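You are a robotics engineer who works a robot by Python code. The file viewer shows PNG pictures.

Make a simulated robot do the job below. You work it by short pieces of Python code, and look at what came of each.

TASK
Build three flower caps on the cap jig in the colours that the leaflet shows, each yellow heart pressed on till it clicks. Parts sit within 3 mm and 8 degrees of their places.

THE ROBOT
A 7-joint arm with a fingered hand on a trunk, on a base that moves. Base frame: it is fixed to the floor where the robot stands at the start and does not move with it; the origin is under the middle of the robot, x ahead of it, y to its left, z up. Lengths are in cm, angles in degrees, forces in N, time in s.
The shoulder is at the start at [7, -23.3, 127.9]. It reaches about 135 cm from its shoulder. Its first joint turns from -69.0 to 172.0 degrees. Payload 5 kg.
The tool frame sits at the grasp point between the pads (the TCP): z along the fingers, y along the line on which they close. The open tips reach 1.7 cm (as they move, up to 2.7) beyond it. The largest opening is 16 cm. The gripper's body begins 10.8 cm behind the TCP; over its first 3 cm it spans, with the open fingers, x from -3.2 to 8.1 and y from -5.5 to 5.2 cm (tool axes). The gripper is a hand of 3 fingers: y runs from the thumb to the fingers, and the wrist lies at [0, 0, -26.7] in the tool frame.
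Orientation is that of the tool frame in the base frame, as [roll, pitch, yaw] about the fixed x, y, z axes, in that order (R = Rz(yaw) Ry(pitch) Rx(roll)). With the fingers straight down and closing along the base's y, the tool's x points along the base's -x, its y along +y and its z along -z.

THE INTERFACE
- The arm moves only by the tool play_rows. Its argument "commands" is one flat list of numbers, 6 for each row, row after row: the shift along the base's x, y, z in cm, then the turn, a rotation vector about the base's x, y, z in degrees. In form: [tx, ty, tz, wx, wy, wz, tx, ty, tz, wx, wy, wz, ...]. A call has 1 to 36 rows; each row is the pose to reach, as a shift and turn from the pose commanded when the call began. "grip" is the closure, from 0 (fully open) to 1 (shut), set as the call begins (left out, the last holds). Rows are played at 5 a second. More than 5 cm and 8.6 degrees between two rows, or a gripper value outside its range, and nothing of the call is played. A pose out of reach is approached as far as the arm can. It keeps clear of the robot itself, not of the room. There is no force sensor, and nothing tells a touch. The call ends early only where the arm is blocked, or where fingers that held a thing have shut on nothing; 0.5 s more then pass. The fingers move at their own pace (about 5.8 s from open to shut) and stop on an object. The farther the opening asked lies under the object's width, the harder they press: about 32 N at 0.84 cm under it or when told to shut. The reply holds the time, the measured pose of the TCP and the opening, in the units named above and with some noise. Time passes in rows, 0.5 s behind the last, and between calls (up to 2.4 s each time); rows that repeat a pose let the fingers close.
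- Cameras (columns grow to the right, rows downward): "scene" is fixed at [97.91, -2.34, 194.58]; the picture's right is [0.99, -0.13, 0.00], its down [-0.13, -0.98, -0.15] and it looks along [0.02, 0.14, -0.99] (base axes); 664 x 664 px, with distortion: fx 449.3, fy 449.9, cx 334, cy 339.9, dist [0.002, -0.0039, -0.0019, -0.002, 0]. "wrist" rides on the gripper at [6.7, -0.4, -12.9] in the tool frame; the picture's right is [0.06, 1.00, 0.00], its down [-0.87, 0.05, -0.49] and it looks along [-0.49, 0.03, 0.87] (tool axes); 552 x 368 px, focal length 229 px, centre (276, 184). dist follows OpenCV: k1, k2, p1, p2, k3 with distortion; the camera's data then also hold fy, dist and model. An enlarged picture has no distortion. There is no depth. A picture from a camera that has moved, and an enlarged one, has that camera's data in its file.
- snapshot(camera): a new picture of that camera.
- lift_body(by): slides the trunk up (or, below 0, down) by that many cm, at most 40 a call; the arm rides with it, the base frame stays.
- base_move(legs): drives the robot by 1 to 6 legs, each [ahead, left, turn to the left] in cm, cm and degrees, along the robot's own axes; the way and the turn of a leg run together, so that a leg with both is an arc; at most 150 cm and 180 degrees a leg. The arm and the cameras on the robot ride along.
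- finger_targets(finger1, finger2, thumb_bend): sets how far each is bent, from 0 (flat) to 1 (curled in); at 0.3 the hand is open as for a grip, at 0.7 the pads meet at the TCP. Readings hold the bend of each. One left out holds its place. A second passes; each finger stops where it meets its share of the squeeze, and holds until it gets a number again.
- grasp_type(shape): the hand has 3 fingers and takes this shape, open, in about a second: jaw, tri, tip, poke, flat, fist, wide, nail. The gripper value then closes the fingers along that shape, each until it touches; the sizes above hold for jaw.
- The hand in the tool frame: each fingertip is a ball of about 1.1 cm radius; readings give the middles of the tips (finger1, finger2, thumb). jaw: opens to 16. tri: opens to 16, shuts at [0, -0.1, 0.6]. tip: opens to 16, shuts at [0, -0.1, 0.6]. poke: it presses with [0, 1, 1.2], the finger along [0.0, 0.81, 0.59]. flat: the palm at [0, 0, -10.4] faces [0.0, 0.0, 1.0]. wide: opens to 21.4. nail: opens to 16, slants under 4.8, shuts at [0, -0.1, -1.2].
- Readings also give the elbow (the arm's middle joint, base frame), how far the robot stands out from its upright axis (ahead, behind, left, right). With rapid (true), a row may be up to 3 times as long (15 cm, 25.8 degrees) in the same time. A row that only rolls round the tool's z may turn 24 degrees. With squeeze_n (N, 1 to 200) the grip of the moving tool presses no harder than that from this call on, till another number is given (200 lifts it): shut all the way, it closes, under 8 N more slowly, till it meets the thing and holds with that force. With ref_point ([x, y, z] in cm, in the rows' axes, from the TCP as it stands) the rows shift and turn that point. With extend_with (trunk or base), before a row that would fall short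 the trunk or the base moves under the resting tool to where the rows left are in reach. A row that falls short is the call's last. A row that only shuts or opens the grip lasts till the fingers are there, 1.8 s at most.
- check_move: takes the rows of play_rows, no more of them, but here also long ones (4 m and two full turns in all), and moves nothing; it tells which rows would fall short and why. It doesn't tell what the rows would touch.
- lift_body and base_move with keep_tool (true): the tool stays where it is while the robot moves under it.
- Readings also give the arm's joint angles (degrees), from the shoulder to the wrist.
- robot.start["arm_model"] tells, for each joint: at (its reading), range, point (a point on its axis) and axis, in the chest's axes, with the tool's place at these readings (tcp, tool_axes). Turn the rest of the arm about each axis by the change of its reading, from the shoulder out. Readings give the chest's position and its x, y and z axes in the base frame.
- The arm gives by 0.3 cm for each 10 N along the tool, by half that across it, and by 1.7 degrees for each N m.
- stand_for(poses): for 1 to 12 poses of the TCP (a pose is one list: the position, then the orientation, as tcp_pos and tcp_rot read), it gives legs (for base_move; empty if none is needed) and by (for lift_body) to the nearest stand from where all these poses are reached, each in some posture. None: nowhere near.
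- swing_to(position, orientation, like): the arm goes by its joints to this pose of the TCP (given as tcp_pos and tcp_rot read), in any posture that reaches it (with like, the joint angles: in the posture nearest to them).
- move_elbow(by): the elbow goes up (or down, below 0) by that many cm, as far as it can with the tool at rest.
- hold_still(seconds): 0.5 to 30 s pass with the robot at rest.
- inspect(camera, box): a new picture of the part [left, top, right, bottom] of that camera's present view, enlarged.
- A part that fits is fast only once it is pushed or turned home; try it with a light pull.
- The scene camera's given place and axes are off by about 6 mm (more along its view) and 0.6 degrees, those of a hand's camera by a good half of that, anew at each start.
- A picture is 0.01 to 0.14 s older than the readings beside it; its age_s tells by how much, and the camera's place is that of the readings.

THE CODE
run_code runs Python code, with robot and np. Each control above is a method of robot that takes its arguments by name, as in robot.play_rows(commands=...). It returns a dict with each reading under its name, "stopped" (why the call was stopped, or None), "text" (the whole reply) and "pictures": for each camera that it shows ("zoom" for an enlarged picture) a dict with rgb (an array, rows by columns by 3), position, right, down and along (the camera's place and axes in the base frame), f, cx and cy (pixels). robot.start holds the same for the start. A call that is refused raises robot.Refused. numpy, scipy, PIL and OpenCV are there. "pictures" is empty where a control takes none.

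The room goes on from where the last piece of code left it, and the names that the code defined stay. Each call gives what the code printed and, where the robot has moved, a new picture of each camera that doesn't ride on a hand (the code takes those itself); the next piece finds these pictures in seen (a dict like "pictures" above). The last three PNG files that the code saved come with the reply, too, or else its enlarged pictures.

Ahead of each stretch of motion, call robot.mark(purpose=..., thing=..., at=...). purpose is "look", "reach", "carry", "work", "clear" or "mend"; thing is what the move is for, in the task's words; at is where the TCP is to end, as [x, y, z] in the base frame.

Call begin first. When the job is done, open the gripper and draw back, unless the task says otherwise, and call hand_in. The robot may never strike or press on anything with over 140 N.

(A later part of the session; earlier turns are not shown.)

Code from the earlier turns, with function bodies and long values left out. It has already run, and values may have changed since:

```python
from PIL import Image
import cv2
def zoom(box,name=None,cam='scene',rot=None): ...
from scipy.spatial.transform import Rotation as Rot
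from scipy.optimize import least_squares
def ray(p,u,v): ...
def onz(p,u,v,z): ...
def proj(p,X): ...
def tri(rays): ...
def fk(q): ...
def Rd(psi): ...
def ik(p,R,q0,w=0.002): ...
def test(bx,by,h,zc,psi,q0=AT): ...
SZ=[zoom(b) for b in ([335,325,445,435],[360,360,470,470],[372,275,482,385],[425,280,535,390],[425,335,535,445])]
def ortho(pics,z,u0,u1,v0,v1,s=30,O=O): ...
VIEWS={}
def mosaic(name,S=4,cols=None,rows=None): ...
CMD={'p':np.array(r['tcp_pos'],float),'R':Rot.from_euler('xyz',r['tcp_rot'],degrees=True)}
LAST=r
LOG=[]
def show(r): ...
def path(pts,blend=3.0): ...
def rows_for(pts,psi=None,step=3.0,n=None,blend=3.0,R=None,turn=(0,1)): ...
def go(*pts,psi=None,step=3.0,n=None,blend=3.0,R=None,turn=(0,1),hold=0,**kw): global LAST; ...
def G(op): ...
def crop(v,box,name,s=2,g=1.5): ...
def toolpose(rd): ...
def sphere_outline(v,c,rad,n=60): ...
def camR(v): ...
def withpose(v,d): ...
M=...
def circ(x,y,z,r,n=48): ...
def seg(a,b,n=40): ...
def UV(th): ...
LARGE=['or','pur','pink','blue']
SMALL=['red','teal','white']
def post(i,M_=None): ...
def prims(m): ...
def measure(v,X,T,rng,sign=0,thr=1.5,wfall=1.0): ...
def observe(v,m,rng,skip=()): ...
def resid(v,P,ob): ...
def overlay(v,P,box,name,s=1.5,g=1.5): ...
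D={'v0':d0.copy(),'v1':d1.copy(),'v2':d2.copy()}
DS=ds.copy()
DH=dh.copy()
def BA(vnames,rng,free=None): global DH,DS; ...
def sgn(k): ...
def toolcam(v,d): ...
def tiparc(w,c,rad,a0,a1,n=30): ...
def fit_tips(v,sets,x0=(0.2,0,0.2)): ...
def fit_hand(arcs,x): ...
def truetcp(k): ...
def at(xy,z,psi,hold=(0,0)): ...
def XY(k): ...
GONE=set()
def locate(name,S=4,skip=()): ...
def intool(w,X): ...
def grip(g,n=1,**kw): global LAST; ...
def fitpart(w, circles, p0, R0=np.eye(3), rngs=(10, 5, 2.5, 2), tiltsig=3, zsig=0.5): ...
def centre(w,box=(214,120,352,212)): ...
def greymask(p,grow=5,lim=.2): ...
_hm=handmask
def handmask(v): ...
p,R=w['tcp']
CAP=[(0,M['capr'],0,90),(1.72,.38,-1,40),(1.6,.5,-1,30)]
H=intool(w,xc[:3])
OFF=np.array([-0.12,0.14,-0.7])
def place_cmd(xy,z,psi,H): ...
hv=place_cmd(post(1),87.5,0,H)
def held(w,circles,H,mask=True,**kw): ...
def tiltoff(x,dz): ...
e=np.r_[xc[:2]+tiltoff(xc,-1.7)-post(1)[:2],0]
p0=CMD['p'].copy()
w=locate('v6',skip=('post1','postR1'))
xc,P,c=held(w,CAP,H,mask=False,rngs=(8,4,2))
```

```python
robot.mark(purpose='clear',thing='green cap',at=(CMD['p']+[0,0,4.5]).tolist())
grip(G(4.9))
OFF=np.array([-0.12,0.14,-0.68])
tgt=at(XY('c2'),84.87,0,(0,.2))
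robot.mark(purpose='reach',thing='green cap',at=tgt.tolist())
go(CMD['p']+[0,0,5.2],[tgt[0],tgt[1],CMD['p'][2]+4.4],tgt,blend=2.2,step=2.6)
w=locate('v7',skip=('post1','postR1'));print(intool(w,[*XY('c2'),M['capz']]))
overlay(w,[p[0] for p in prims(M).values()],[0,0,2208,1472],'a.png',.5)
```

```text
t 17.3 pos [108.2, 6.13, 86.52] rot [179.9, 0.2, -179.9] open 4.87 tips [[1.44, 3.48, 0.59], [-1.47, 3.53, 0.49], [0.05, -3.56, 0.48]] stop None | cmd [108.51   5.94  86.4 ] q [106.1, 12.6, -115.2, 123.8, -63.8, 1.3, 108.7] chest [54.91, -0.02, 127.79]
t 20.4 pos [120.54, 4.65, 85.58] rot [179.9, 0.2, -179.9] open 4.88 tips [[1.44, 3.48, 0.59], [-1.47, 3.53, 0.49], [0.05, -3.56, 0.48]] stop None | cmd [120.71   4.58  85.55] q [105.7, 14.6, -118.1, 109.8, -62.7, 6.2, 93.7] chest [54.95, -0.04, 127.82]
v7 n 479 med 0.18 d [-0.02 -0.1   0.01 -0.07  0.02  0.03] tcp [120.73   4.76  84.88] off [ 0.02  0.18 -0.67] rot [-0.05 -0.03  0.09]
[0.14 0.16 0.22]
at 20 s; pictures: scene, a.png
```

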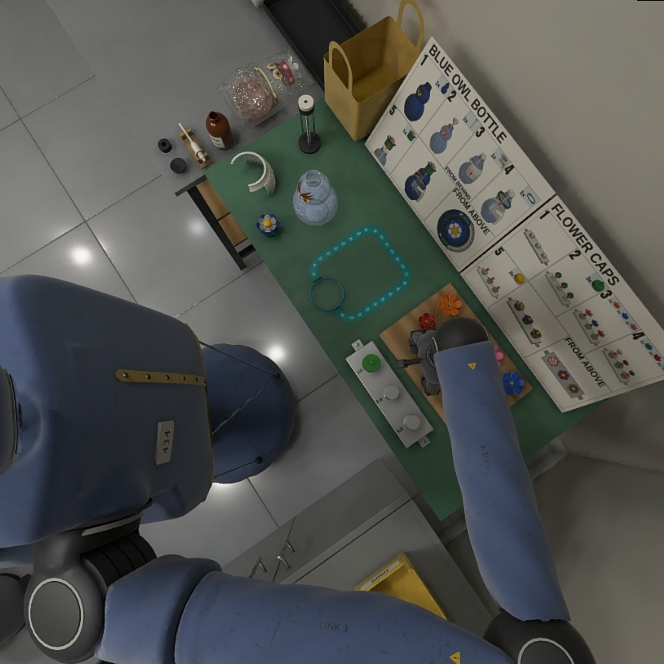

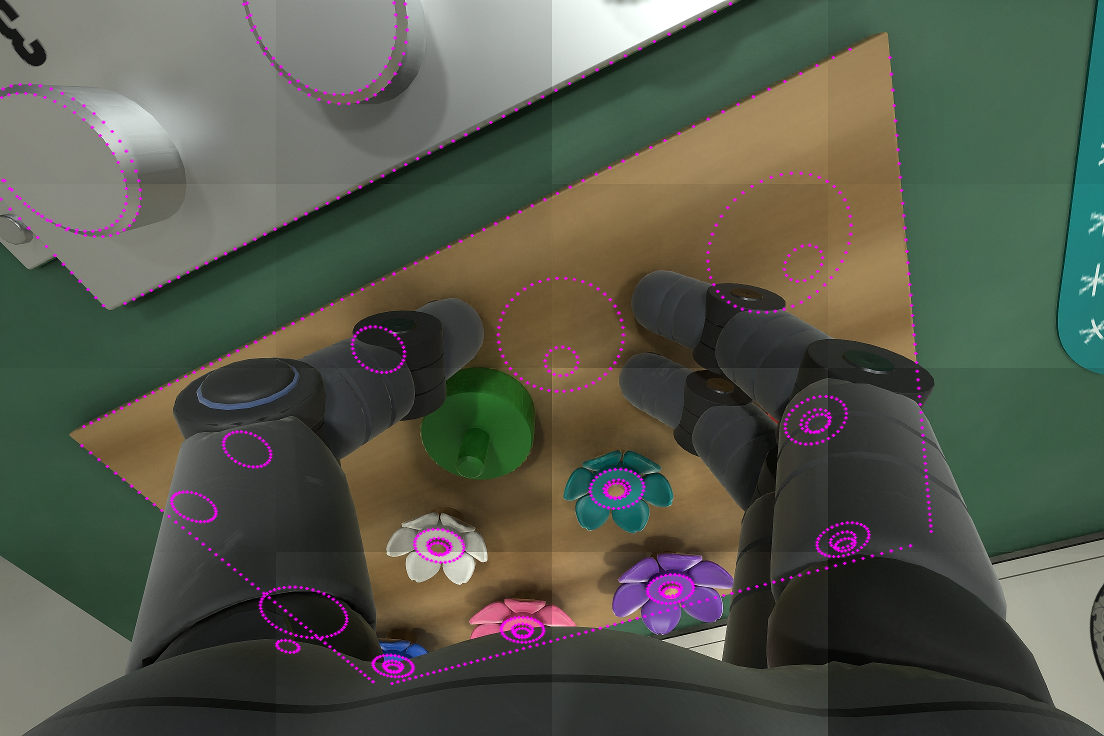

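```python
X=onz(w,470*2,466*2,86.38);print(X)
c=centre(w,(170,165,308,257));greymask(c)
xc,P=fitpart(c,CAP,[X[0],X[1],84.66]);print('moved',xc[:2]-XY('c2'))
overlay(c,P,[0,0,552,368],'a.png',2,1.3)
sv=dict(CMD);CMD['p']=LOG[-2][0].copy()
rows,_,_=rows_for([CMD['p']+[0,0,5.2],[tgt[0],tgt[1],CMD['p'][2]+4.4],tgt],blend=2.2,step=2.6);print(rows[:,:3]+CMD['p']+OFF);CMD.update(sv)
print(LAST['text'])
sz=zoom([335,275,540,460],'b.png')
crop(VIEWS['v6'],[0,0,2208,1472],'c.png',.5)
```

```text
[124.87   2.05  86.38]
part [125.02   2.03  84.67   0.24   0.49] n 133 med 0.39 in tool [-4.29 -2.74  0.22]
moved [ 4.43 -2.89]
[[108.39   6.08  86.08]
 [108.39   6.08  87.07]
 [108.39   6.08  88.57]
 [108.94   6.01  90.34]
 [111.02   5.78  90.75]
 [113.37   5.52  90.59]
 [115.78   5.25  90.44]
 [118.13   4.99  90.28]
 [120.12   4.77  89.53]
 [120.59   4.72  87.72]
 [120.59   4.72  86.21]
 [120.59   4.72  85.23]
 [120.59   4.72  84.87]]
clock: 20.4
tcp_pos: [120.54, 4.65, 85.58]
tcp_rot: [179.9, 0.2, -179.9]
opening: 4.88
shape: jaw
bend: [0.58, 0.58, 0.58]
fingertips: [[1.44, 3.48, 0.59], [-1.47, 3.53, 0.49], [0.05, -3.56, 0.48]]
joint angles: [105.7, 14.6, -118.1, 109.8, -62.7, 6.2, 93.7]
elbow: [115.61, -32.97, 141.1]
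joints allow a turn about the tool's z of: [80.0, -270.0]
trunk travel left (down, up): [-66.9, 27.1]
robot x, y, heading: [54.62, 0.44, 0.7]
stands out: [70.9, 28.0, 28.0, 43.0]
chest position: [54.95, -0.04, 127.82]
chest axes: [[0.9999, 0.0134, -0.0048], [-0.0134, 0.9999, 0.0022], [0.0048, -0.0021, 1.0]]
at 20 s; pictures: a.png, b.png, c.png
```

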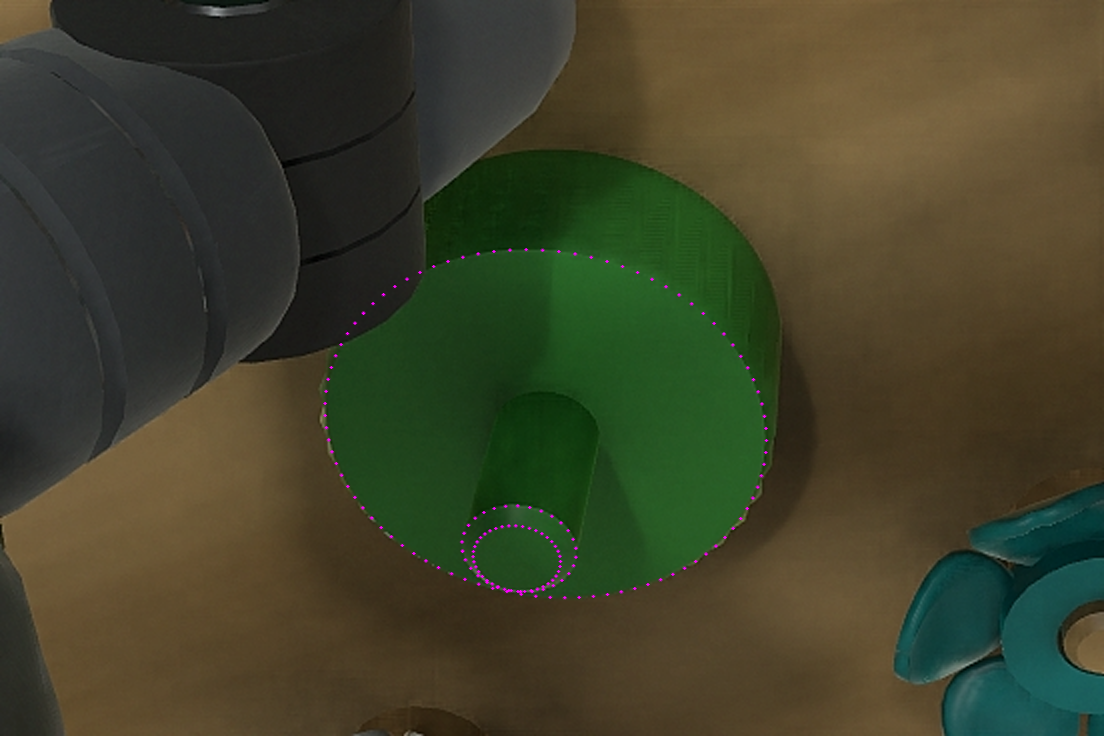

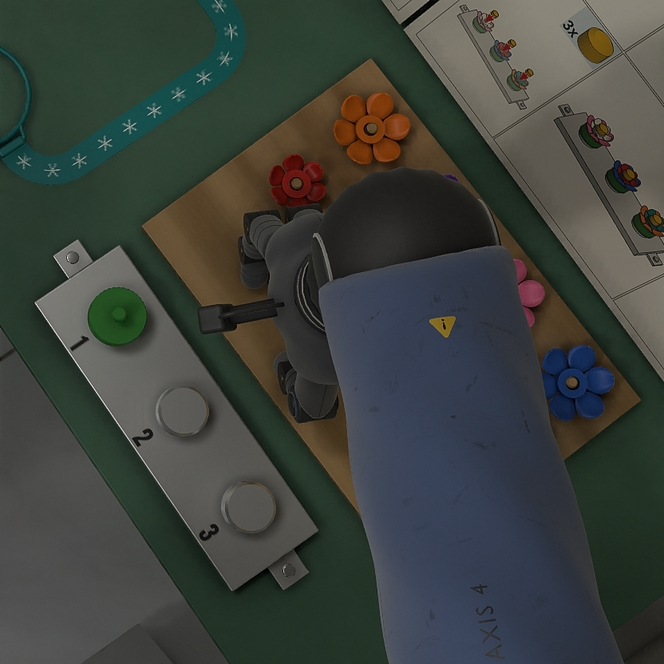

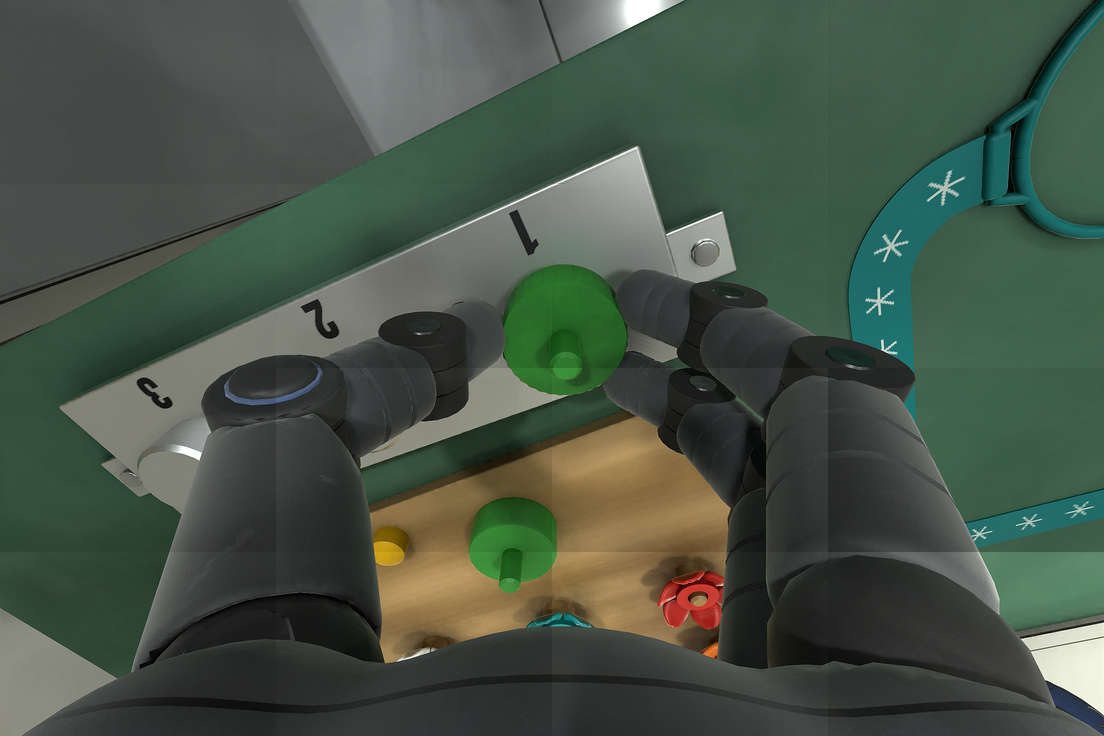

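```python
M['c2x_old'],M['c2y_old']=M['c2x'],M['c2y'];C2=xc[:2].copy();GONE|={'c2','post1','postR1'}
del M['c2x_old'],M['c2y_old']
OFF=np.array([-0.02,0.16,-0.68])
tgt=at(C2,84.87,36,(0,.2))
robot.mark(purpose='mend',thing='green cap',at=tgt.tolist())
go(CMD['p']+[0,0,4.4],tgt+[0,0,4.4],tgt+[0,0,2.3],psi=36,blend=2,n=10,turn=(.2,.95))
w=locate('v8');xc,P,c=held(w,CAP,intool(w,[*C2,84.66]))
overlay(w,[p[0] for k,p in prims(M).items() if k.split('_')[0] not in GONE]+P,[0,0,2208,1472],'a.png',.6)
```

```text
t 22.7 pos [124.91, 1.73, 87.78] rot [179.9, -0.1, -144.0] open 4.88 tips [[1.44, 3.48, 0.59], [-1.47, 3.53, 0.49], [0.05, -3.56, 0.48]] stop None | cmd [125.16   1.71  87.85] q [110.0, 15.7, -122.6, 106.6, -59.1, 11.1, 53.2] chest [54.99, 0.08, 127.84]
v8 n 470 med 0.17 d [-0.19 -0.01  0.06  0.03  0.04 -0.03] tcp [125.19   1.83  87.15] off [ 0.03  0.12 -0.7 ] rot [ 0.02  0.16 -0.04]
part [125.02   2.04  84.67   0.24   0.06] n 146 med 0.16 in tool [0.   0.26 2.48]
at 23 s; pictures: scene, a.png
```

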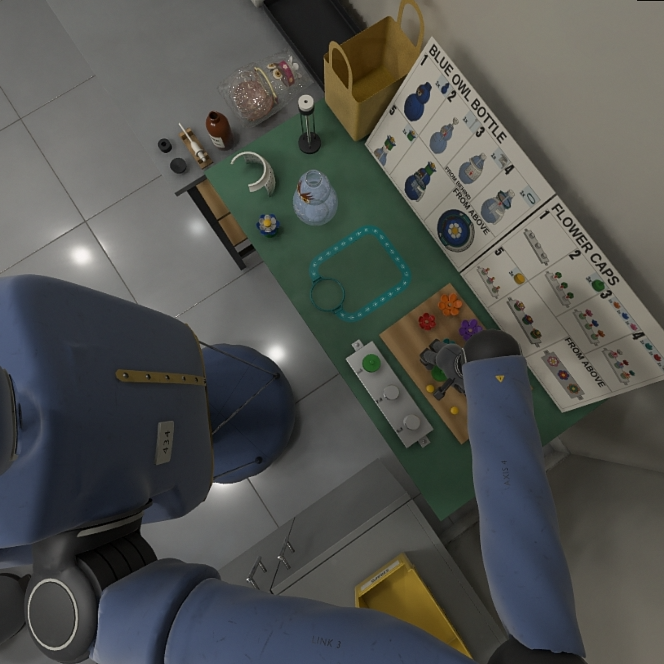

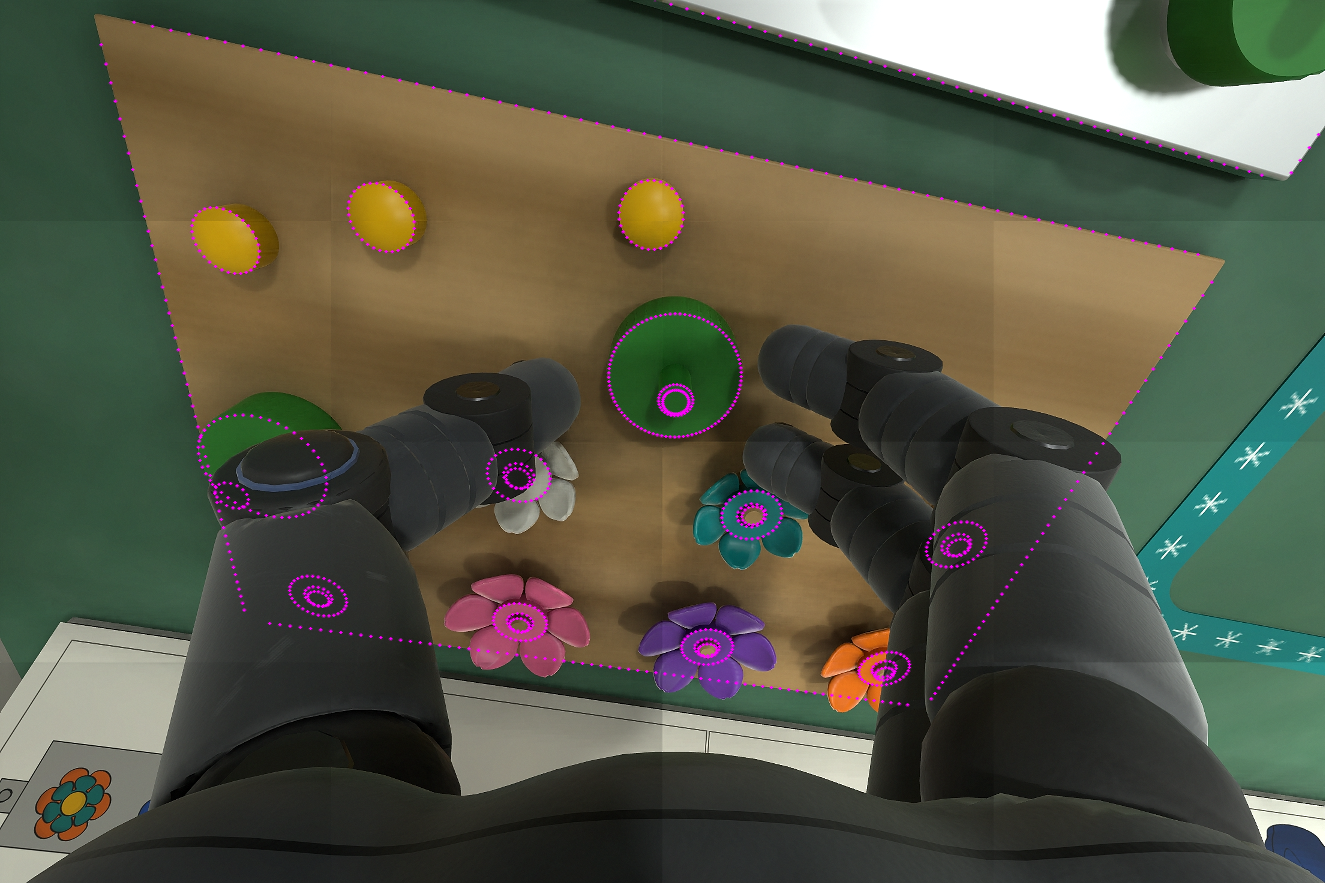

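```python
robot.mark(purpose='reach',thing='green cap',at=tgt.tolist())
go(tgt,n=3)
r=grip(1,n=2,squeeze_n=10)
w=locate('v9');xc,P,c=held(w,CAP,H,rngs=(8,4,2))
overlay(c,P,[0,0,552,368],'a.png',1.5,1.3)
assert 3.3<r['opening']<3.9
H=intool(w,xc[:3]);OFF=np.array([-0.03,0.2,-0.65])
robot.mark(purpose='carry',thing='green cap',at=place_cmd(post(2),85.7,36,H).tolist())
hv=place_cmd(post(2),87.5,36,H)
go(CMD['p']+[0,0,4.5],hv+[0,0,1.6],hv,blend=2.2,step=2.6)
w=locate('v10',skip=('post2','postR2'))
xc,P,c=held(w,CAP,H,mask=False,rngs=(6,3,2));print('err',xc[:2]-post(2)[:2])
def present(): return [p[0] for k,p in prims(M).items() if k.split('_')[0] not in GONE]
overlay(w,present()+P,[0,0,2208,1472],'b.png',.6)
```

```text
t 23.7 pos [124.85, 1.71, 85.62] rot [179.7, -0.1, -144.1] open 4.92 tips [[1.44, 3.48, 0.59], [-1.47, 3.53, 0.49], [0.05, -3.56, 0.48]] stop None | cmd [125.16   1.71  85.55] q [108.2, 15.4, -123.1, 106.0, -58.6, 9.4, 53.0] chest [54.98, 0.07, 127.85]
t 25.1 pos [124.86, 1.73, 85.59] rot [179.7, -0.1, -144.1] open 3.66 tips [[1.53, 2.78, 0.62], [-1.52, 2.75, 0.61], [0.03, -2.83, 0.45]] stop None | cmd [125.16   1.71  85.55] q [108.2, 15.4, -123.1, 106.0, -58.6, 9.4, 53.0] chest [54.97, 0.07, 127.84]
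v9 n 291 med 0.36 d [-0.14 -0.17  0.08  0.06  0.11  0.02] tcp [125.08   1.86  84.92] off [-0.08  0.15 -0.63] rot [ 0.08  0.16 -0.15]
part [125.06   2.09  84.66   0.22  -4.02] n 87 med 0.45 in tool [-0.12  0.2   0.27]
t 27.7 pos [112.05, -1.62, 88.57] rot [179.8, 0.0, -144.1] open 3.66 tips [[1.53, 2.78, 0.62], [-1.52, 2.75, 0.61], [0.03, -2.83, 0.45]] stop None | cmd [112.33  -1.62  88.42] q [111.8, 19.9, -121.4, 124.7, -59.5, 4.1, 65.2] chest [54.95, 0.05, 127.87]
v10 n 452 med 0.17 d [-0.21 -0.04  0.22  0.03 -0.05  0.02] tcp [112.28  -1.5   87.77] off [-0.05  0.12 -0.65] rot [-0.01  0.12 -0.2 ]
part [112.28  -1.28  87.57  -1.19   0.09] n 131 med 0.25 in tool [-0.13  0.18  0.19]
err [-0.   -0.09]
at 28 s; pictures: scene, a.png, b.png
```

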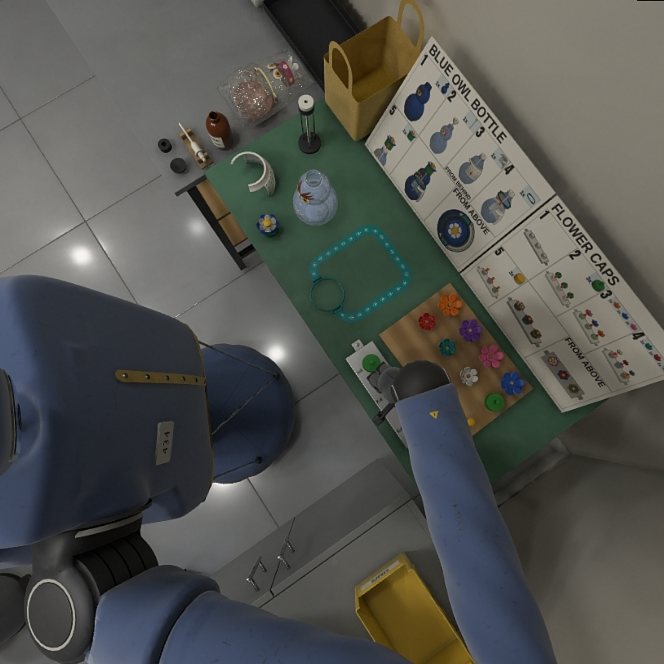

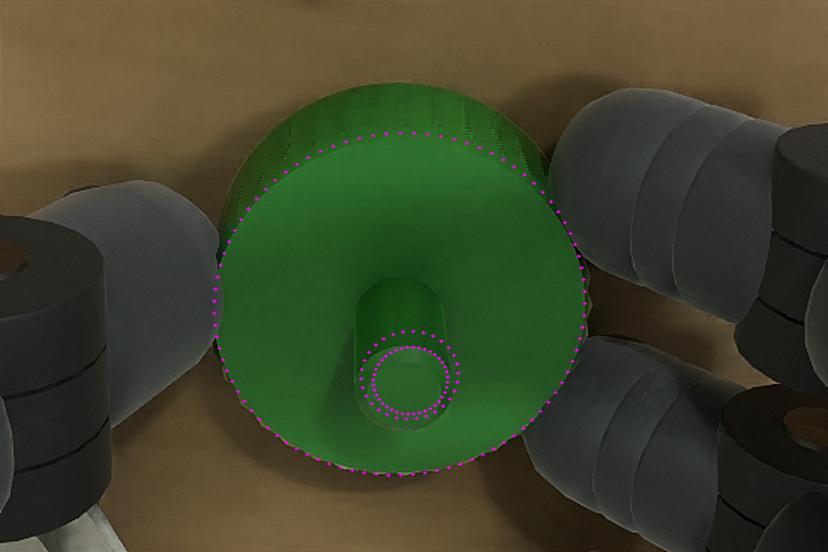

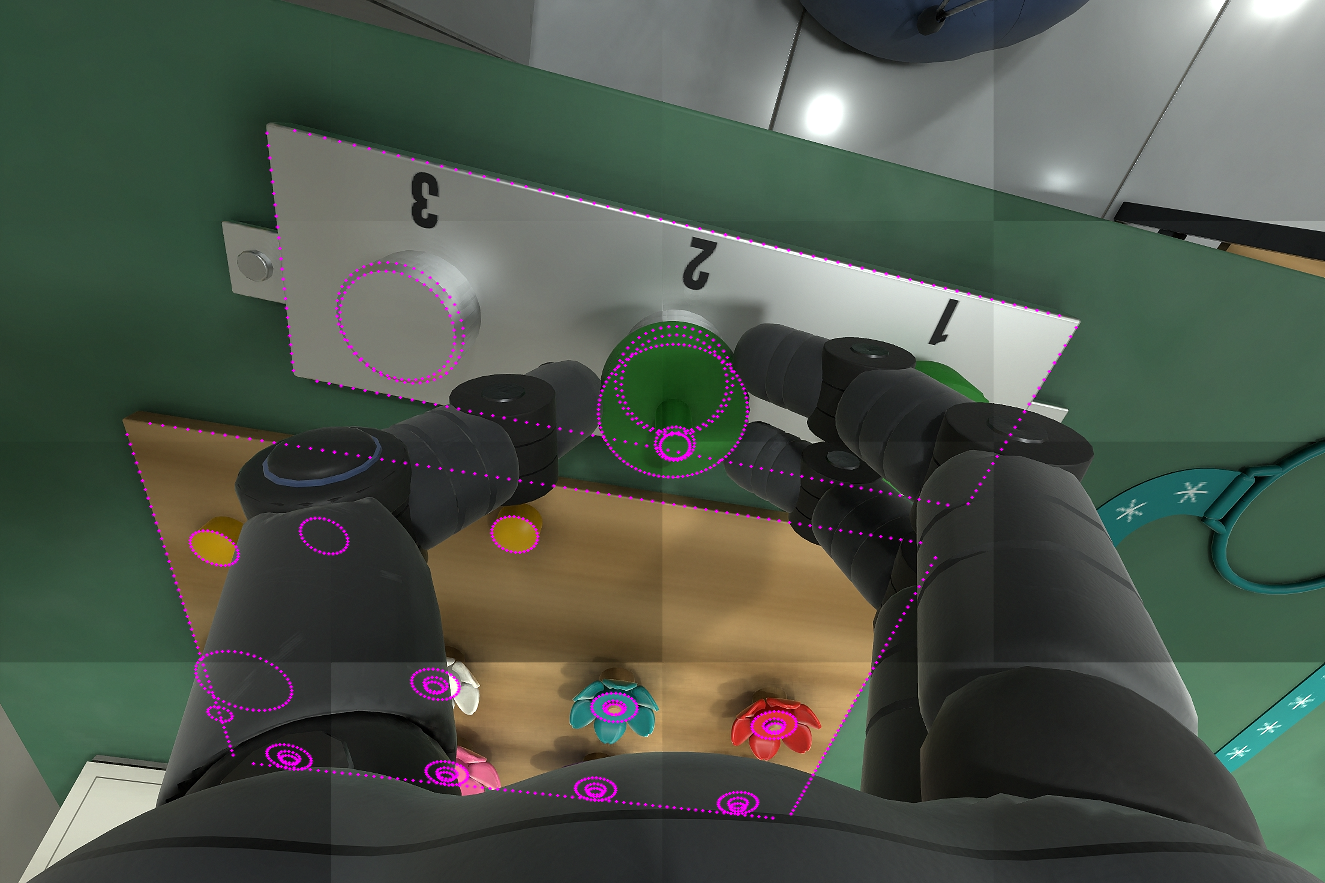

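```python
import io,contextlib
def fitpart(w,circles,p0,R0=np.eye(3),rngs=(6,3,2),tiltsig=3,zsig=.5,starts=14,spread=.1):
    def pts(x):
        R=Rot.from_rotvec(np.radians([x[3],x[4],0])).as_matrix()@R0;out=[]
        for dz,rr,sg,n in circles:
            X,T=circ(0,0,dz,rr,n);out.append((X@R.T+x[:3],T@R.T))
        return out
    rs=np.random.RandomState(0);best=None
    for it in range(starts):
        x=np.r_[p0,0,0]+(it>0)*np.r_[rs.randn(2)*spread,0,0,0]
        try:
          for rng in rngs:
            ob=[measure(w,X,T,rng,c[2],thr=.8) for (X,T),c in zip(pts(x),circles)];c=rng/4
            def f(y,raw=False):
                r=np.concatenate([((proj(w,X[ok])-e[ok])*n[ok]).sum(1) for (X,T),(ok,e,n) in zip(pts(y),ob)])
                return r if raw else np.r_[np.sign(r)*np.sqrt(np.log1p((r/c)**2))*c,y[3:]/tiltsig,(y[2]-p0[2])/zsig]
            x=least_squares(f,x).x
        except Exception: continue
        r=f(x,True);sc=np.exp(-.5*(r/.5)**2).sum()
        if best is None or sc>best[0]: best=(sc,x,r)
    sc,x,r=best;print('part',x,'n',len(r),'score %.0f med %.2f'%(sc,np.median(abs(r))),'in tool',intool(w,x[:3]) if 'tcp' in w else '')
    return x,[p[0] for p in pts(x)]
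def seat(xc,target,ztop,dzbot,n=5):
    e=np.r_[xc[:2]+tiltoff(xc,dzbot)-np.array(target)[:2],0];p0=CMD['p'].copy()
    assert np.linalg.norm(e)<.5
    return go(p0-e+[0,0,-.3],p0-e+[0,0,ztop-xc[2]],n=n,blend=.2)
xc,P,c=held(w,CAP,H,mask=False);H=intool(w,xc[:3])
seat(xc,post(2),85.64,-1.7)
GONE|={'post2','postR2'}
w=locate('v11');xc,P,c=held(w,CAP,H,mask=False);print('err',xc[:2]-post(2)[:2])
assert xc[2]<85.82
robot.mark(purpose='clear',thing='green cap',at=(CMD['p']+[0,0,4.5]).tolist())
grip(G(4.9))
OFF=np.array([0.0,0.14,-0.68])
tgt=at(XY('c3'),84.87,36,(0,.2))
robot.mark(purpose='reach',thing='green cap',at=tgt.tolist())
go(CMD['p']+[0,0,5.2],tgt+[0,0,4.8],tgt+[0,0,2.3],blend=2.2,step=3.6)
w=locate('v12');xc,P,c=held(w,CAP,intool(w,[*XY('c3'),84.66]))
overlay(w,present()+P,[0,0,2208,1472],'a.png',.6)
```

```text
part [112.28  -1.28  87.57  -1.16   0.05] n 132 score 97 med 0.26 in tool [-0.13  0.18  0.19]
t 29.0 pos [111.93, -1.45, 86.64] rot [179.7, -0.1, -144.1] open 3.66 tips [[1.48, 2.65, 0.61], [-1.52, 2.75, 0.61], [0.03, -2.83, 0.45]] stop None | cmd [112.33  -1.49  86.48] q [110.0, 19.5, -122.0, 124.1, -59.2, 2.4, 64.7] chest [54.94, 0.06, 127.87]
v11 n 358 med 0.29 d [-0.24 -0.13  0.05  0.04 -0.   -0.04] tcp [112.22  -1.36  85.88] off [-0.11  0.13 -0.6 ] rot [-0.03  0.2  -0.18]
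part [112.22  -1.14  85.73  -0.6   -0.16] n 139 score 105 med 0.19 in tool [-0.13  0.18  0.15]
err [-0.06  0.05]
t 30.1 pos [112.02, -1.53, 86.49] rot [179.7, 0.0, -144.1] open 4.84 tips [[1.46, 3.41, 0.57], [-1.52, 3.49, 0.64], [0.04, -3.53, 0.56]] stop None | cmd [112.33  -1.49  86.48] q [110.0, 19.5, -122.0, 124.0, -59.2, 2.3, 64.8] chest [54.94, 0.05, 127.87]
t 33.3 pos [136.66, -7.06, 87.84] rot [179.7, -0.1, -144.1] open 4.86 tips [[1.55, 3.48, 0.54], [-1.52, 3.49, 0.64], [0.04, -3.53, 0.56]] stop None | cmd [136.82  -7.09  87.85] q [109.6, 19.2, -127.0, 93.1, -58.8, 16.7, 37.4] chest [55.15, 0.04, 127.83]
v12 n 371 med 0.23 d [-0.16 -0.16  0.09 -0.05  0.06 -0.12] tcp [136.9   -6.93  86.99] off [ 0.08  0.17 -0.86] rot [ 0.03  0.12 -0.14]
part [136.71  -6.78  84.65   0.28  -0.14] n 146 score 111 med 0.19 in tool [0.06 0.23 2.34]
at 33 s; pictures: scene, a.png
```

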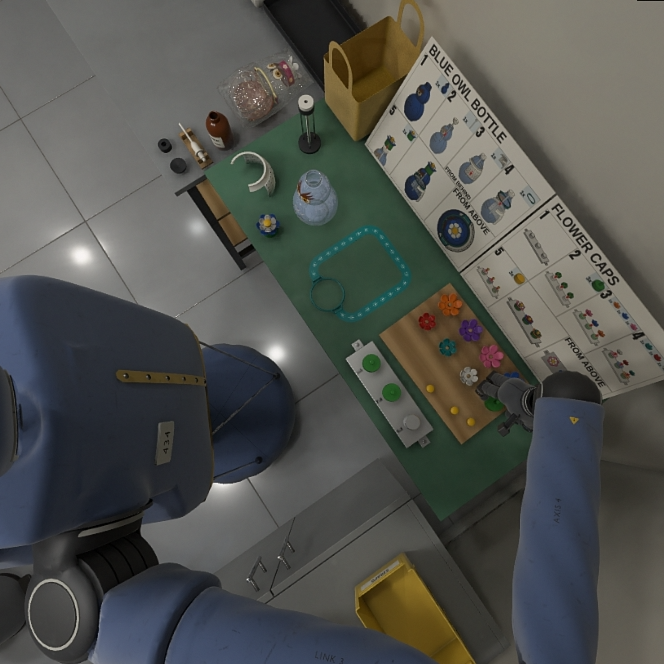

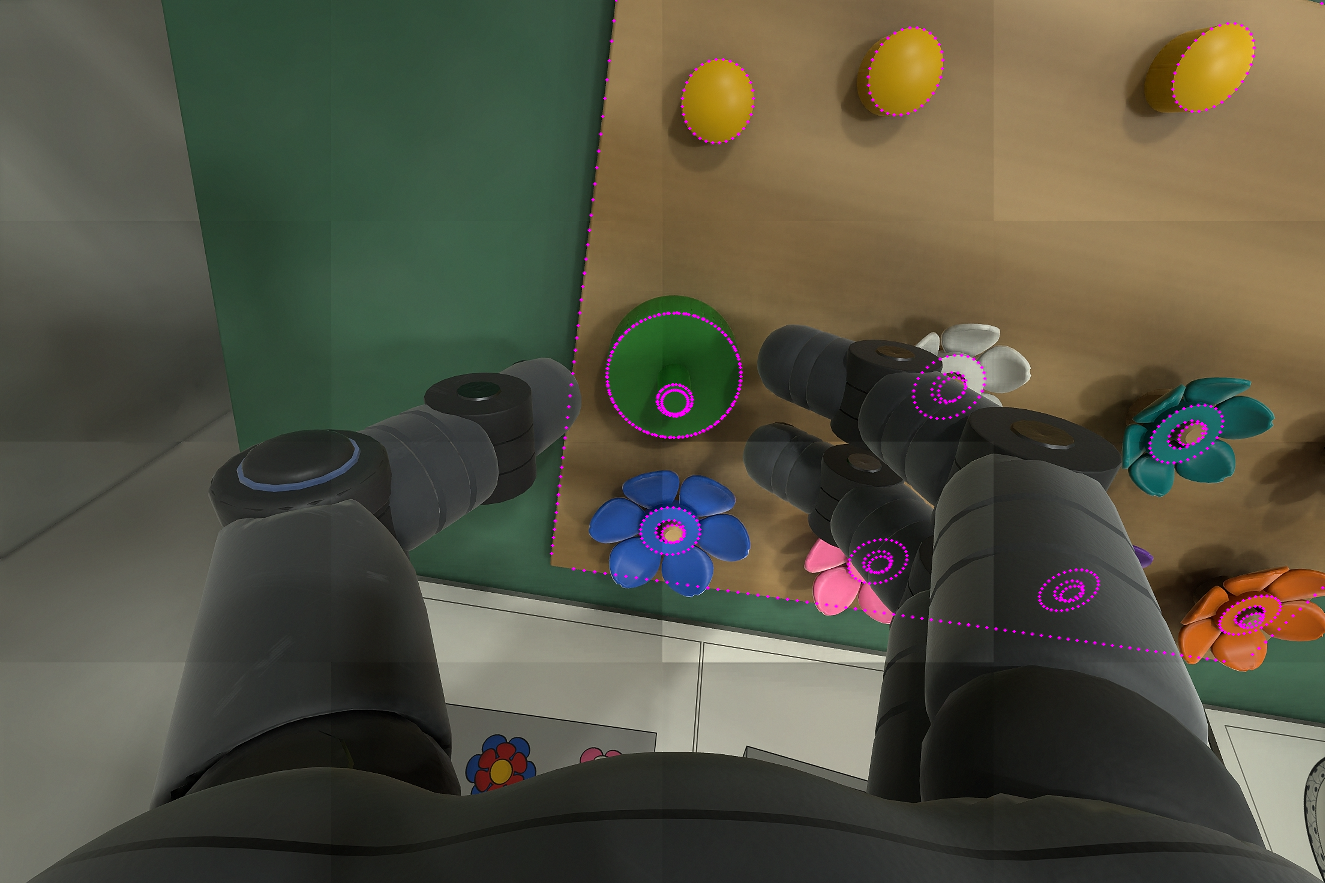

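```python
OFF=w['tcp'][0]-CMD['p'];tgt=at(xc[:2],84.88,36,(-.05,.2))
go(tgt,n=3)
r=grip(1,n=2,squeeze_n=10);GONE.add('c3')
w=locate('v13');xc,P,c=held(w,CAP,H,mask=False)
assert 3.3<r['opening']<3.9
H=intool(w,xc[:3]);OFF=np.array([-0.03,0.14,-0.65])
robot.mark(purpose='carry',thing='green cap',at=place_cmd(post(3),85.7,36,H).tolist())
hv=place_cmd(post(3),87.5,36,H)
go(CMD['p']+[0,0,4.5],hv+[0,0,1.6],hv,blend=2.2,step=3.2)
GONE|={'post3','postR3'}
w=locate('v14')
xc,P,c=held(w,CAP,H,mask=False);print('err',xc[:2]-post(3)[:2])
overlay(w,present()+P,[0,0,2208,1472],'b.png',.6)
```

```text
t 34.2 pos [136.5, -7.15, 85.74] rot [179.7, 0.0, -144.1] open 4.86 tips [[1.55, 3.48, 0.54], [-1.52, 3.49, 0.64], [0.04, -3.53, 0.56]] stop None | cmd [136.71  -7.14  85.74] q [106.8, 20.1, -124.7, 92.6, -60.6, 14.2, 36.3] chest [55.17, 0.04, 127.79]
t 35.7 pos [136.49, -7.14, 85.72] rot [179.7, 0.0, -144.1] open 3.51 tips [[1.46, 2.85, 0.57], [-1.52, 2.82, 0.62], [-0.05, -2.86, 0.54]] stop None | cmd [136.71  -7.14  85.74] q [106.7, 20.1, -124.7, 92.6, -60.6, 14.2, 36.3] chest [55.15, 0.04, 127.78]
v13 n 101 med 0.20 d [-0.15 -0.01 -0.03  0.06 -0.04  0.05] tcp [136.58  -7.06  85.17] off [-0.13  0.08 -0.57] rot [-0.06  0.13 -0.18]
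part [136.52  -6.83  84.89  -0.59  -0.47] n 142 score 104 med 0.22 in tool [-0.09  0.22  0.28]
t 38.6 pos [116.05, -9.08, 88.54] rot [179.7, -0.1, -144.1] open 3.51 tips [[1.46, 2.85, 0.57], [-1.49, 2.75, 0.61], [-0.05, -2.86, 0.54]] stop None | cmd [116.19  -9.17  88.43] q [111.0, 28.7, -121.9, 122.8, -62.4, 4.2, 54.9] chest [55.05, -0.1, 128.01]
v14 n 311 med 0.19 d [-0.13 -0.13  0.13  0.1  -0.05 -0.05] tcp [116.25  -9.03  87.69] off [ 0.06  0.14 -0.75] rot [-0.05  0.1  -0.21]
part [116.2   -8.78  87.37  -0.88  -0.3 ] n 133 score 100 med 0.20 in tool [-0.11  0.23  0.32]
err [0.1  0.02]
at 39 s; pictures: scene, b.png
```

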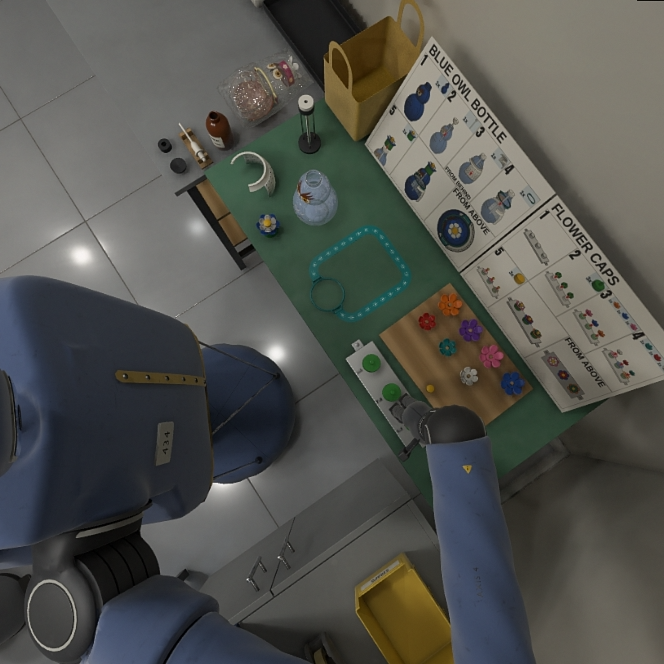

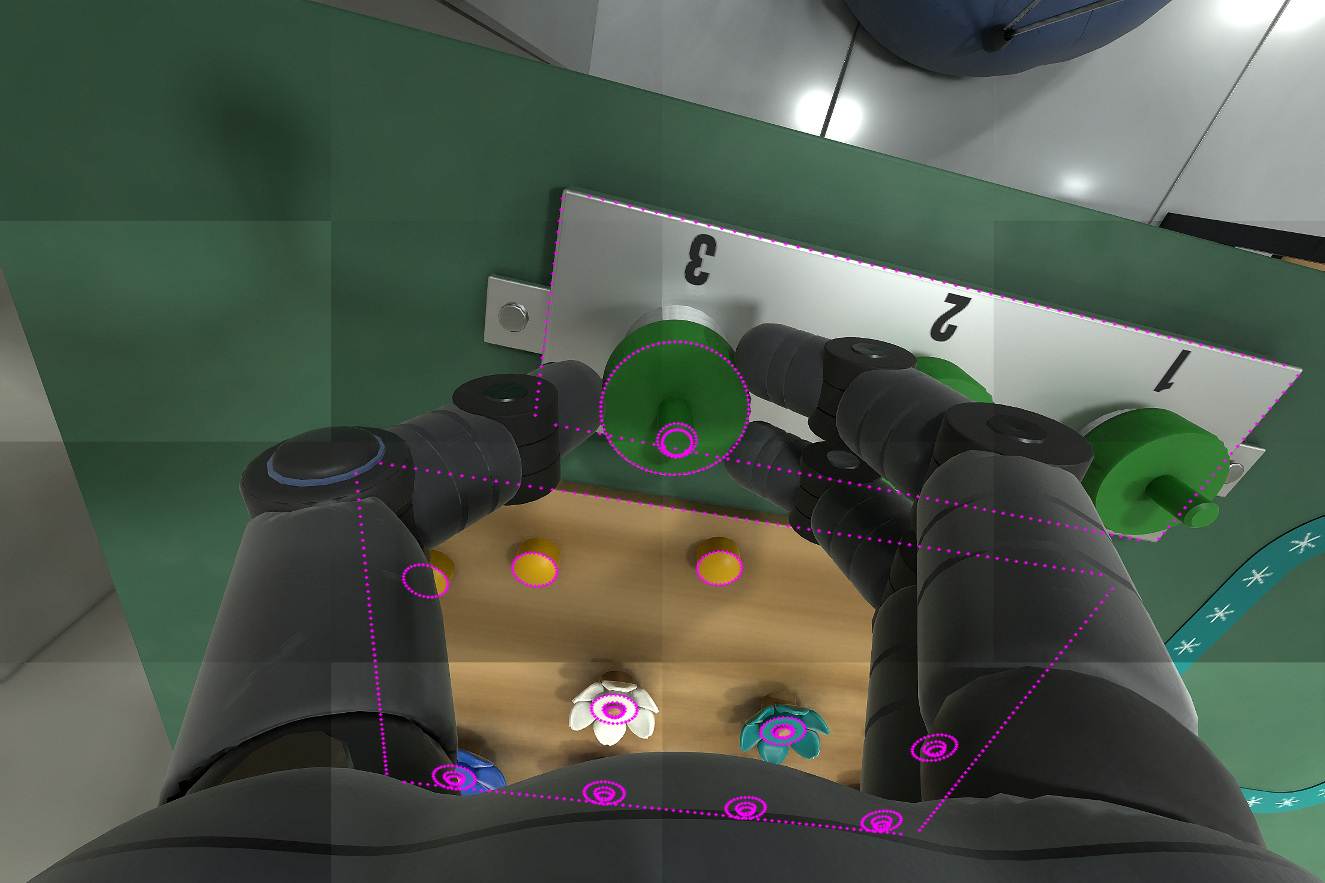

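```python
H=intool(w,xc[:3])
seat(xc,post(3),85.66,-1.7)
w=locate('v15');xc,P,c=held(w,CAP,H,mask=False);print('err',xc[:2]-post(3)[:2])
assert xc[2]<85.85
robot.mark(purpose='clear',thing='green cap',at=(CMD['p']+[0,0,4.5]).tolist())
grip(G(5.0))
w=locate('v16');xc,P,c=held(w,CAP,H,mask=False);print('err',xc[:2]-post(3)[:2])
def W(k): return withpose(VIEWS[k],DH+D[k])
def around(v,X,rad,size=440,g=1.4,P=()):
    q=proj(v,X);z=(np.array(X)-v['position'])@v['along'];h=rad*v['f']/z;s=size/(2*h)
    A=np.array([[s,0,size/2-(q[0]-.5)*s],[0,s,size/2-(q[1]-.5)*s]])
    a=np.clip(cv2.warpAffine(v['rgb'],A,(size,size),flags=cv2.INTER_CUBIC)*g,0,255).astype(np.uint8)
    for Y in P:
        for t in (proj(v,Y)-q)*s+size/2:
            if abs(t).max()<1e4: cv2.circle(a,(int(t[0]*16),int(t[1]*16)),14,(0,255,255),-1,cv2.LINE_AA,4)
    return a
def sheet(ims,name,nc=3):
    while len(ims)%nc: ims.append(0*ims[0])
    Image.fromarray(np.vstack([np.hstack(ims[i:i+nc]) for i in range(0,len(ims),nc)])).save(name)
sheet([around(W(v),[*XY(k),84.5],4,500) for v,k in [('v12','blue'),('v3','or'),('v12','or'),('v7','teal'),('v12','teal'),('v10','red')]],'a.png')
```

```text
t 39.7 pos [115.83, -8.96, 86.88] rot [179.7, -0.1, -144.1] open 3.52 tips [[1.46, 2.85, 0.57], [-1.49, 2.75, 0.61], [-0.05, -2.86, 0.54]] stop None | cmd [116.08  -9.16  86.72] q [109.5, 28.5, -122.3, 122.5, -62.1, 2.7, 54.7] chest [55.06, -0.11, 128.01]
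v15 n 245 med 0.32 d [-0.18 -0.13  0.05  0.06 -0.15  0.07] tcp [116.09  -9.    86.11] off [ 0.    0.16 -0.61] rot [-0.06  0.12 -0.17]
part [116.05  -8.76  85.83  -0.61  -0.99] n 132 score 96 med 0.23 in tool [-0.11  0.22  0.28]
err [-0.06  0.04]
t 40.9 pos [115.82, -8.96, 86.91] rot [179.7, 0.0, -144.1] open 4.85 tips [[1.45, 3.47, 0.65], [-1.5, 3.46, 0.71], [-0.03, -3.68, 0.55]] stop None | cmd [116.08  -9.16  86.72] q [109.5, 28.5, -122.3, 122.5, -62.1, 2.7, 54.7] chest [55.04, -0.11, 128.01]
v16 n 258 med 0.34 d [-0.19 -0.13  0.05  0.06 -0.14  0.06] tcp [116.07  -9.    86.14] off [-0.01  0.16 -0.58] rot [-0.04  0.09 -0.16]
part [116.06  -8.76  85.71  -0.15  -0.05] n 135 score 97 med 0.24 in tool [-0.13  0.2   0.43]
err [-0.04  0.04]
at 41 s; pictures: scene, a.png
```

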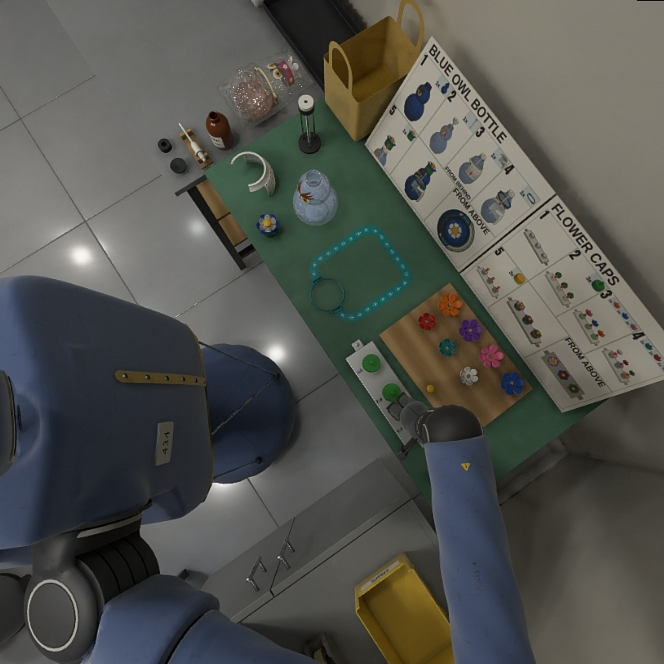

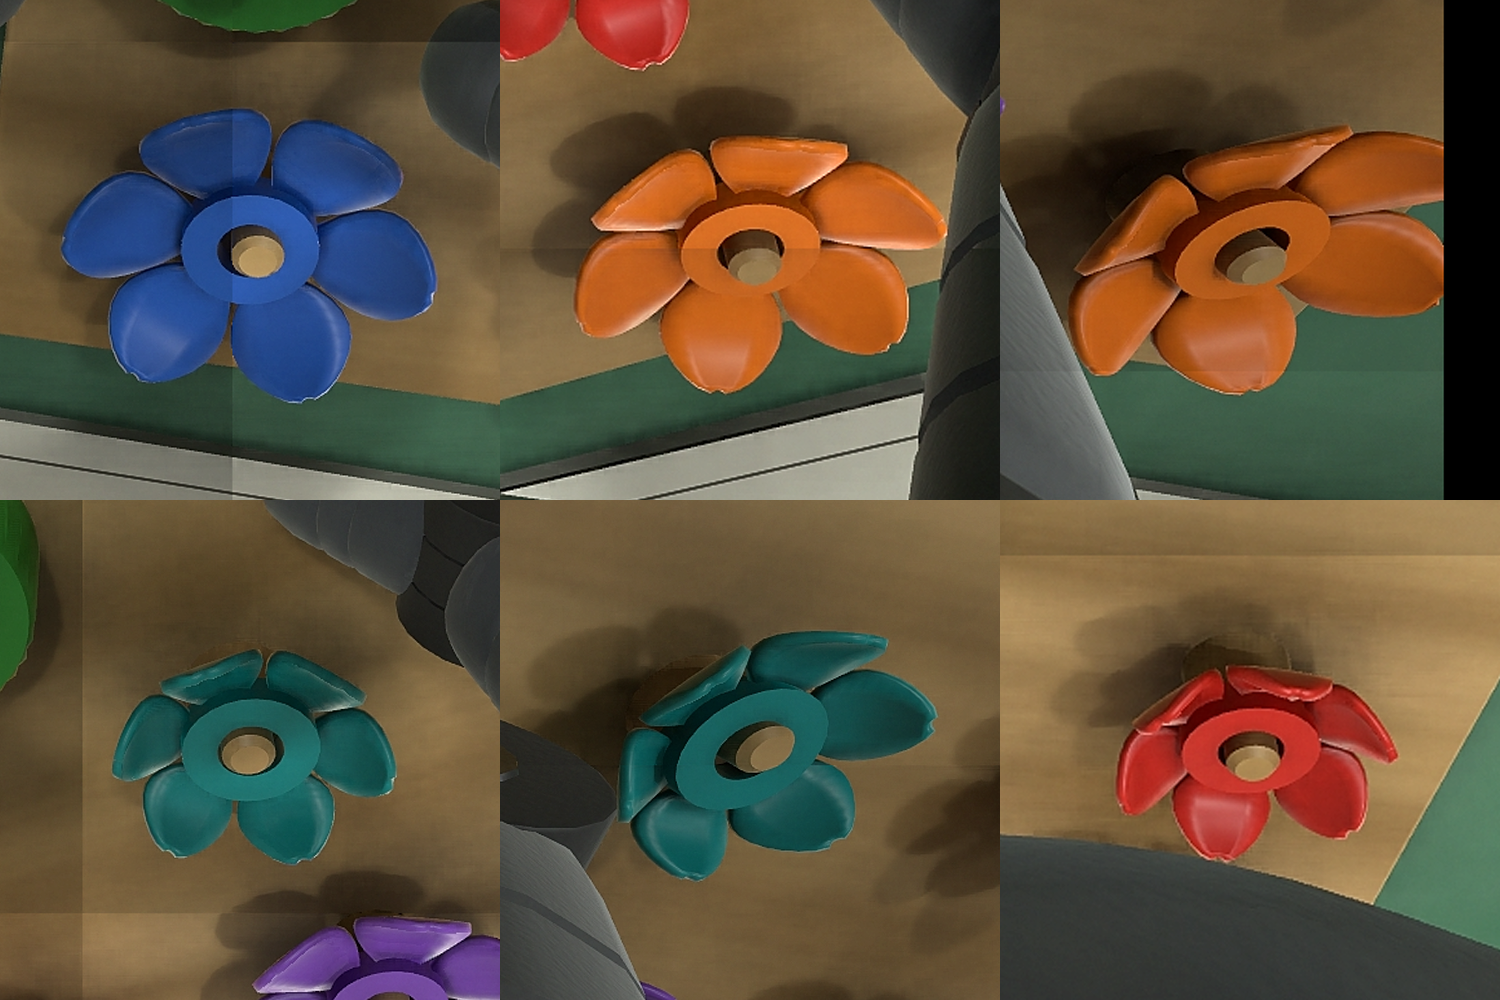

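```python
PH=np.radians(np.linspace(-95,95,24))
def petal(sh,ph=PH):
    c,a0,a1,a2,a3,z0,z1,z2,z3=sh
    rr=a0+a1*np.cos(ph)+a2*np.cos(2*ph)+a3*np.cos(4*ph)
    return np.stack([c+rr*np.cos(ph),rr*np.sin(ph),z0+z1*np.cos(ph)+z2*np.cos(2*ph)+z3*np.cos(4*ph)],1)
def flower(sh,yaw):
    X=petal(sh);T=petal(sh,PH+.01)-X;T/=np.linalg.norm(T,axis=1)[:,None]
    Rs=[Rot.from_euler('z',yaw+60*i,degrees=True).as_matrix() for i in range(6)]
    return np.vstack([X@R.T for R in Rs]),np.vstack([T@R.T for R in Rs])
SH={'L':np.array([2.0,1.0,0,0.03,0,0.15,.6,0,0]),'S':np.array([1.55,.77,0,-.04,0,.1,.6,0,0])}
YAW={k:-61.3 for k in LARGE};YAW.update({k:-31.3 for k in SMALL})
vs=[W(k) for k in ('v1','v2','v3','v7','v8','v12')]+[withpose(v,DS) for v in SZ[2:]]
for typ,ks,z in (('L',LARGE,M['hLz']),('S',SMALL,M['hSz'])):
    x=np.r_[SH[typ][1:],[YAW[k] for k in ks]]
    def pts(x): 
        sh=np.r_[SH[typ][0],x[:8]];o=[flower(sh,y) for y in x[8:]]
        return np.vstack([a[0]+[*XY(k),z] for a,k in zip(o,ks)]),np.vstack([a[1] for a in o])
    for rng in (7,5,3,2):
        X,T=pts(x);ob=[measure(v,X,T,rng) for v in vs]
        def f(y):
            X,_=pts(y);return np.concatenate([((proj(v,X[ok])-e[ok])*n[ok]).sum(1) for v,(ok,e,n) in zip(vs,ob)])
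        s=least_squares(f,x,loss='cauchy',f_scale=rng/3);x=s.x
    SH[typ][1:]=x[:8];YAW.update(zip(ks,x[8:]));print(typ,x,np.median(abs(s.fun)));print(petal(SH[typ],np.radians([0,20,40,60,80,95])))
def FP(k): return flower(SH['L' if k in LARGE else 'S'],YAW[k])[0]+[*XY(k),84.51]
sheet([around(W(v),[*XY(k),84.5],4,500,P=[FP(k)]) for v,k in [('v12','blue'),('v3','or'),('v12','or'),('v7','teal'),('v12','teal'),('v10','red')]],'a.png')
```

```text
L [  0.93   0.13  -0.09   0.01  -0.01   0.33   0.13  -0.01 -61.18 -61.18 -61.18 -61.15] 0.39827698636281217
[[ 2.98  0.    0.43]
 [ 2.92  0.34  0.4 ]
 [ 2.76  0.64  0.28]
 [ 2.51  0.89  0.1 ]
 [ 2.18  1.03 -0.08]
 [ 1.91  1.01 -0.17]]
S [  0.65   0.18  -0.16   0.01   0.04   0.23   0.19  -0.02 -31.13 -31.12 -31.28] 0.2914469558415963
[[ 2.22  0.    0.44]
 [ 2.2   0.24  0.4 ]
 [ 2.12  0.48  0.26]
 [ 1.96  0.7   0.06]
 [ 1.7   0.82 -0.12]
 [ 1.48  0.8  -0.19]]
at 41 s; pictures: a.png
```

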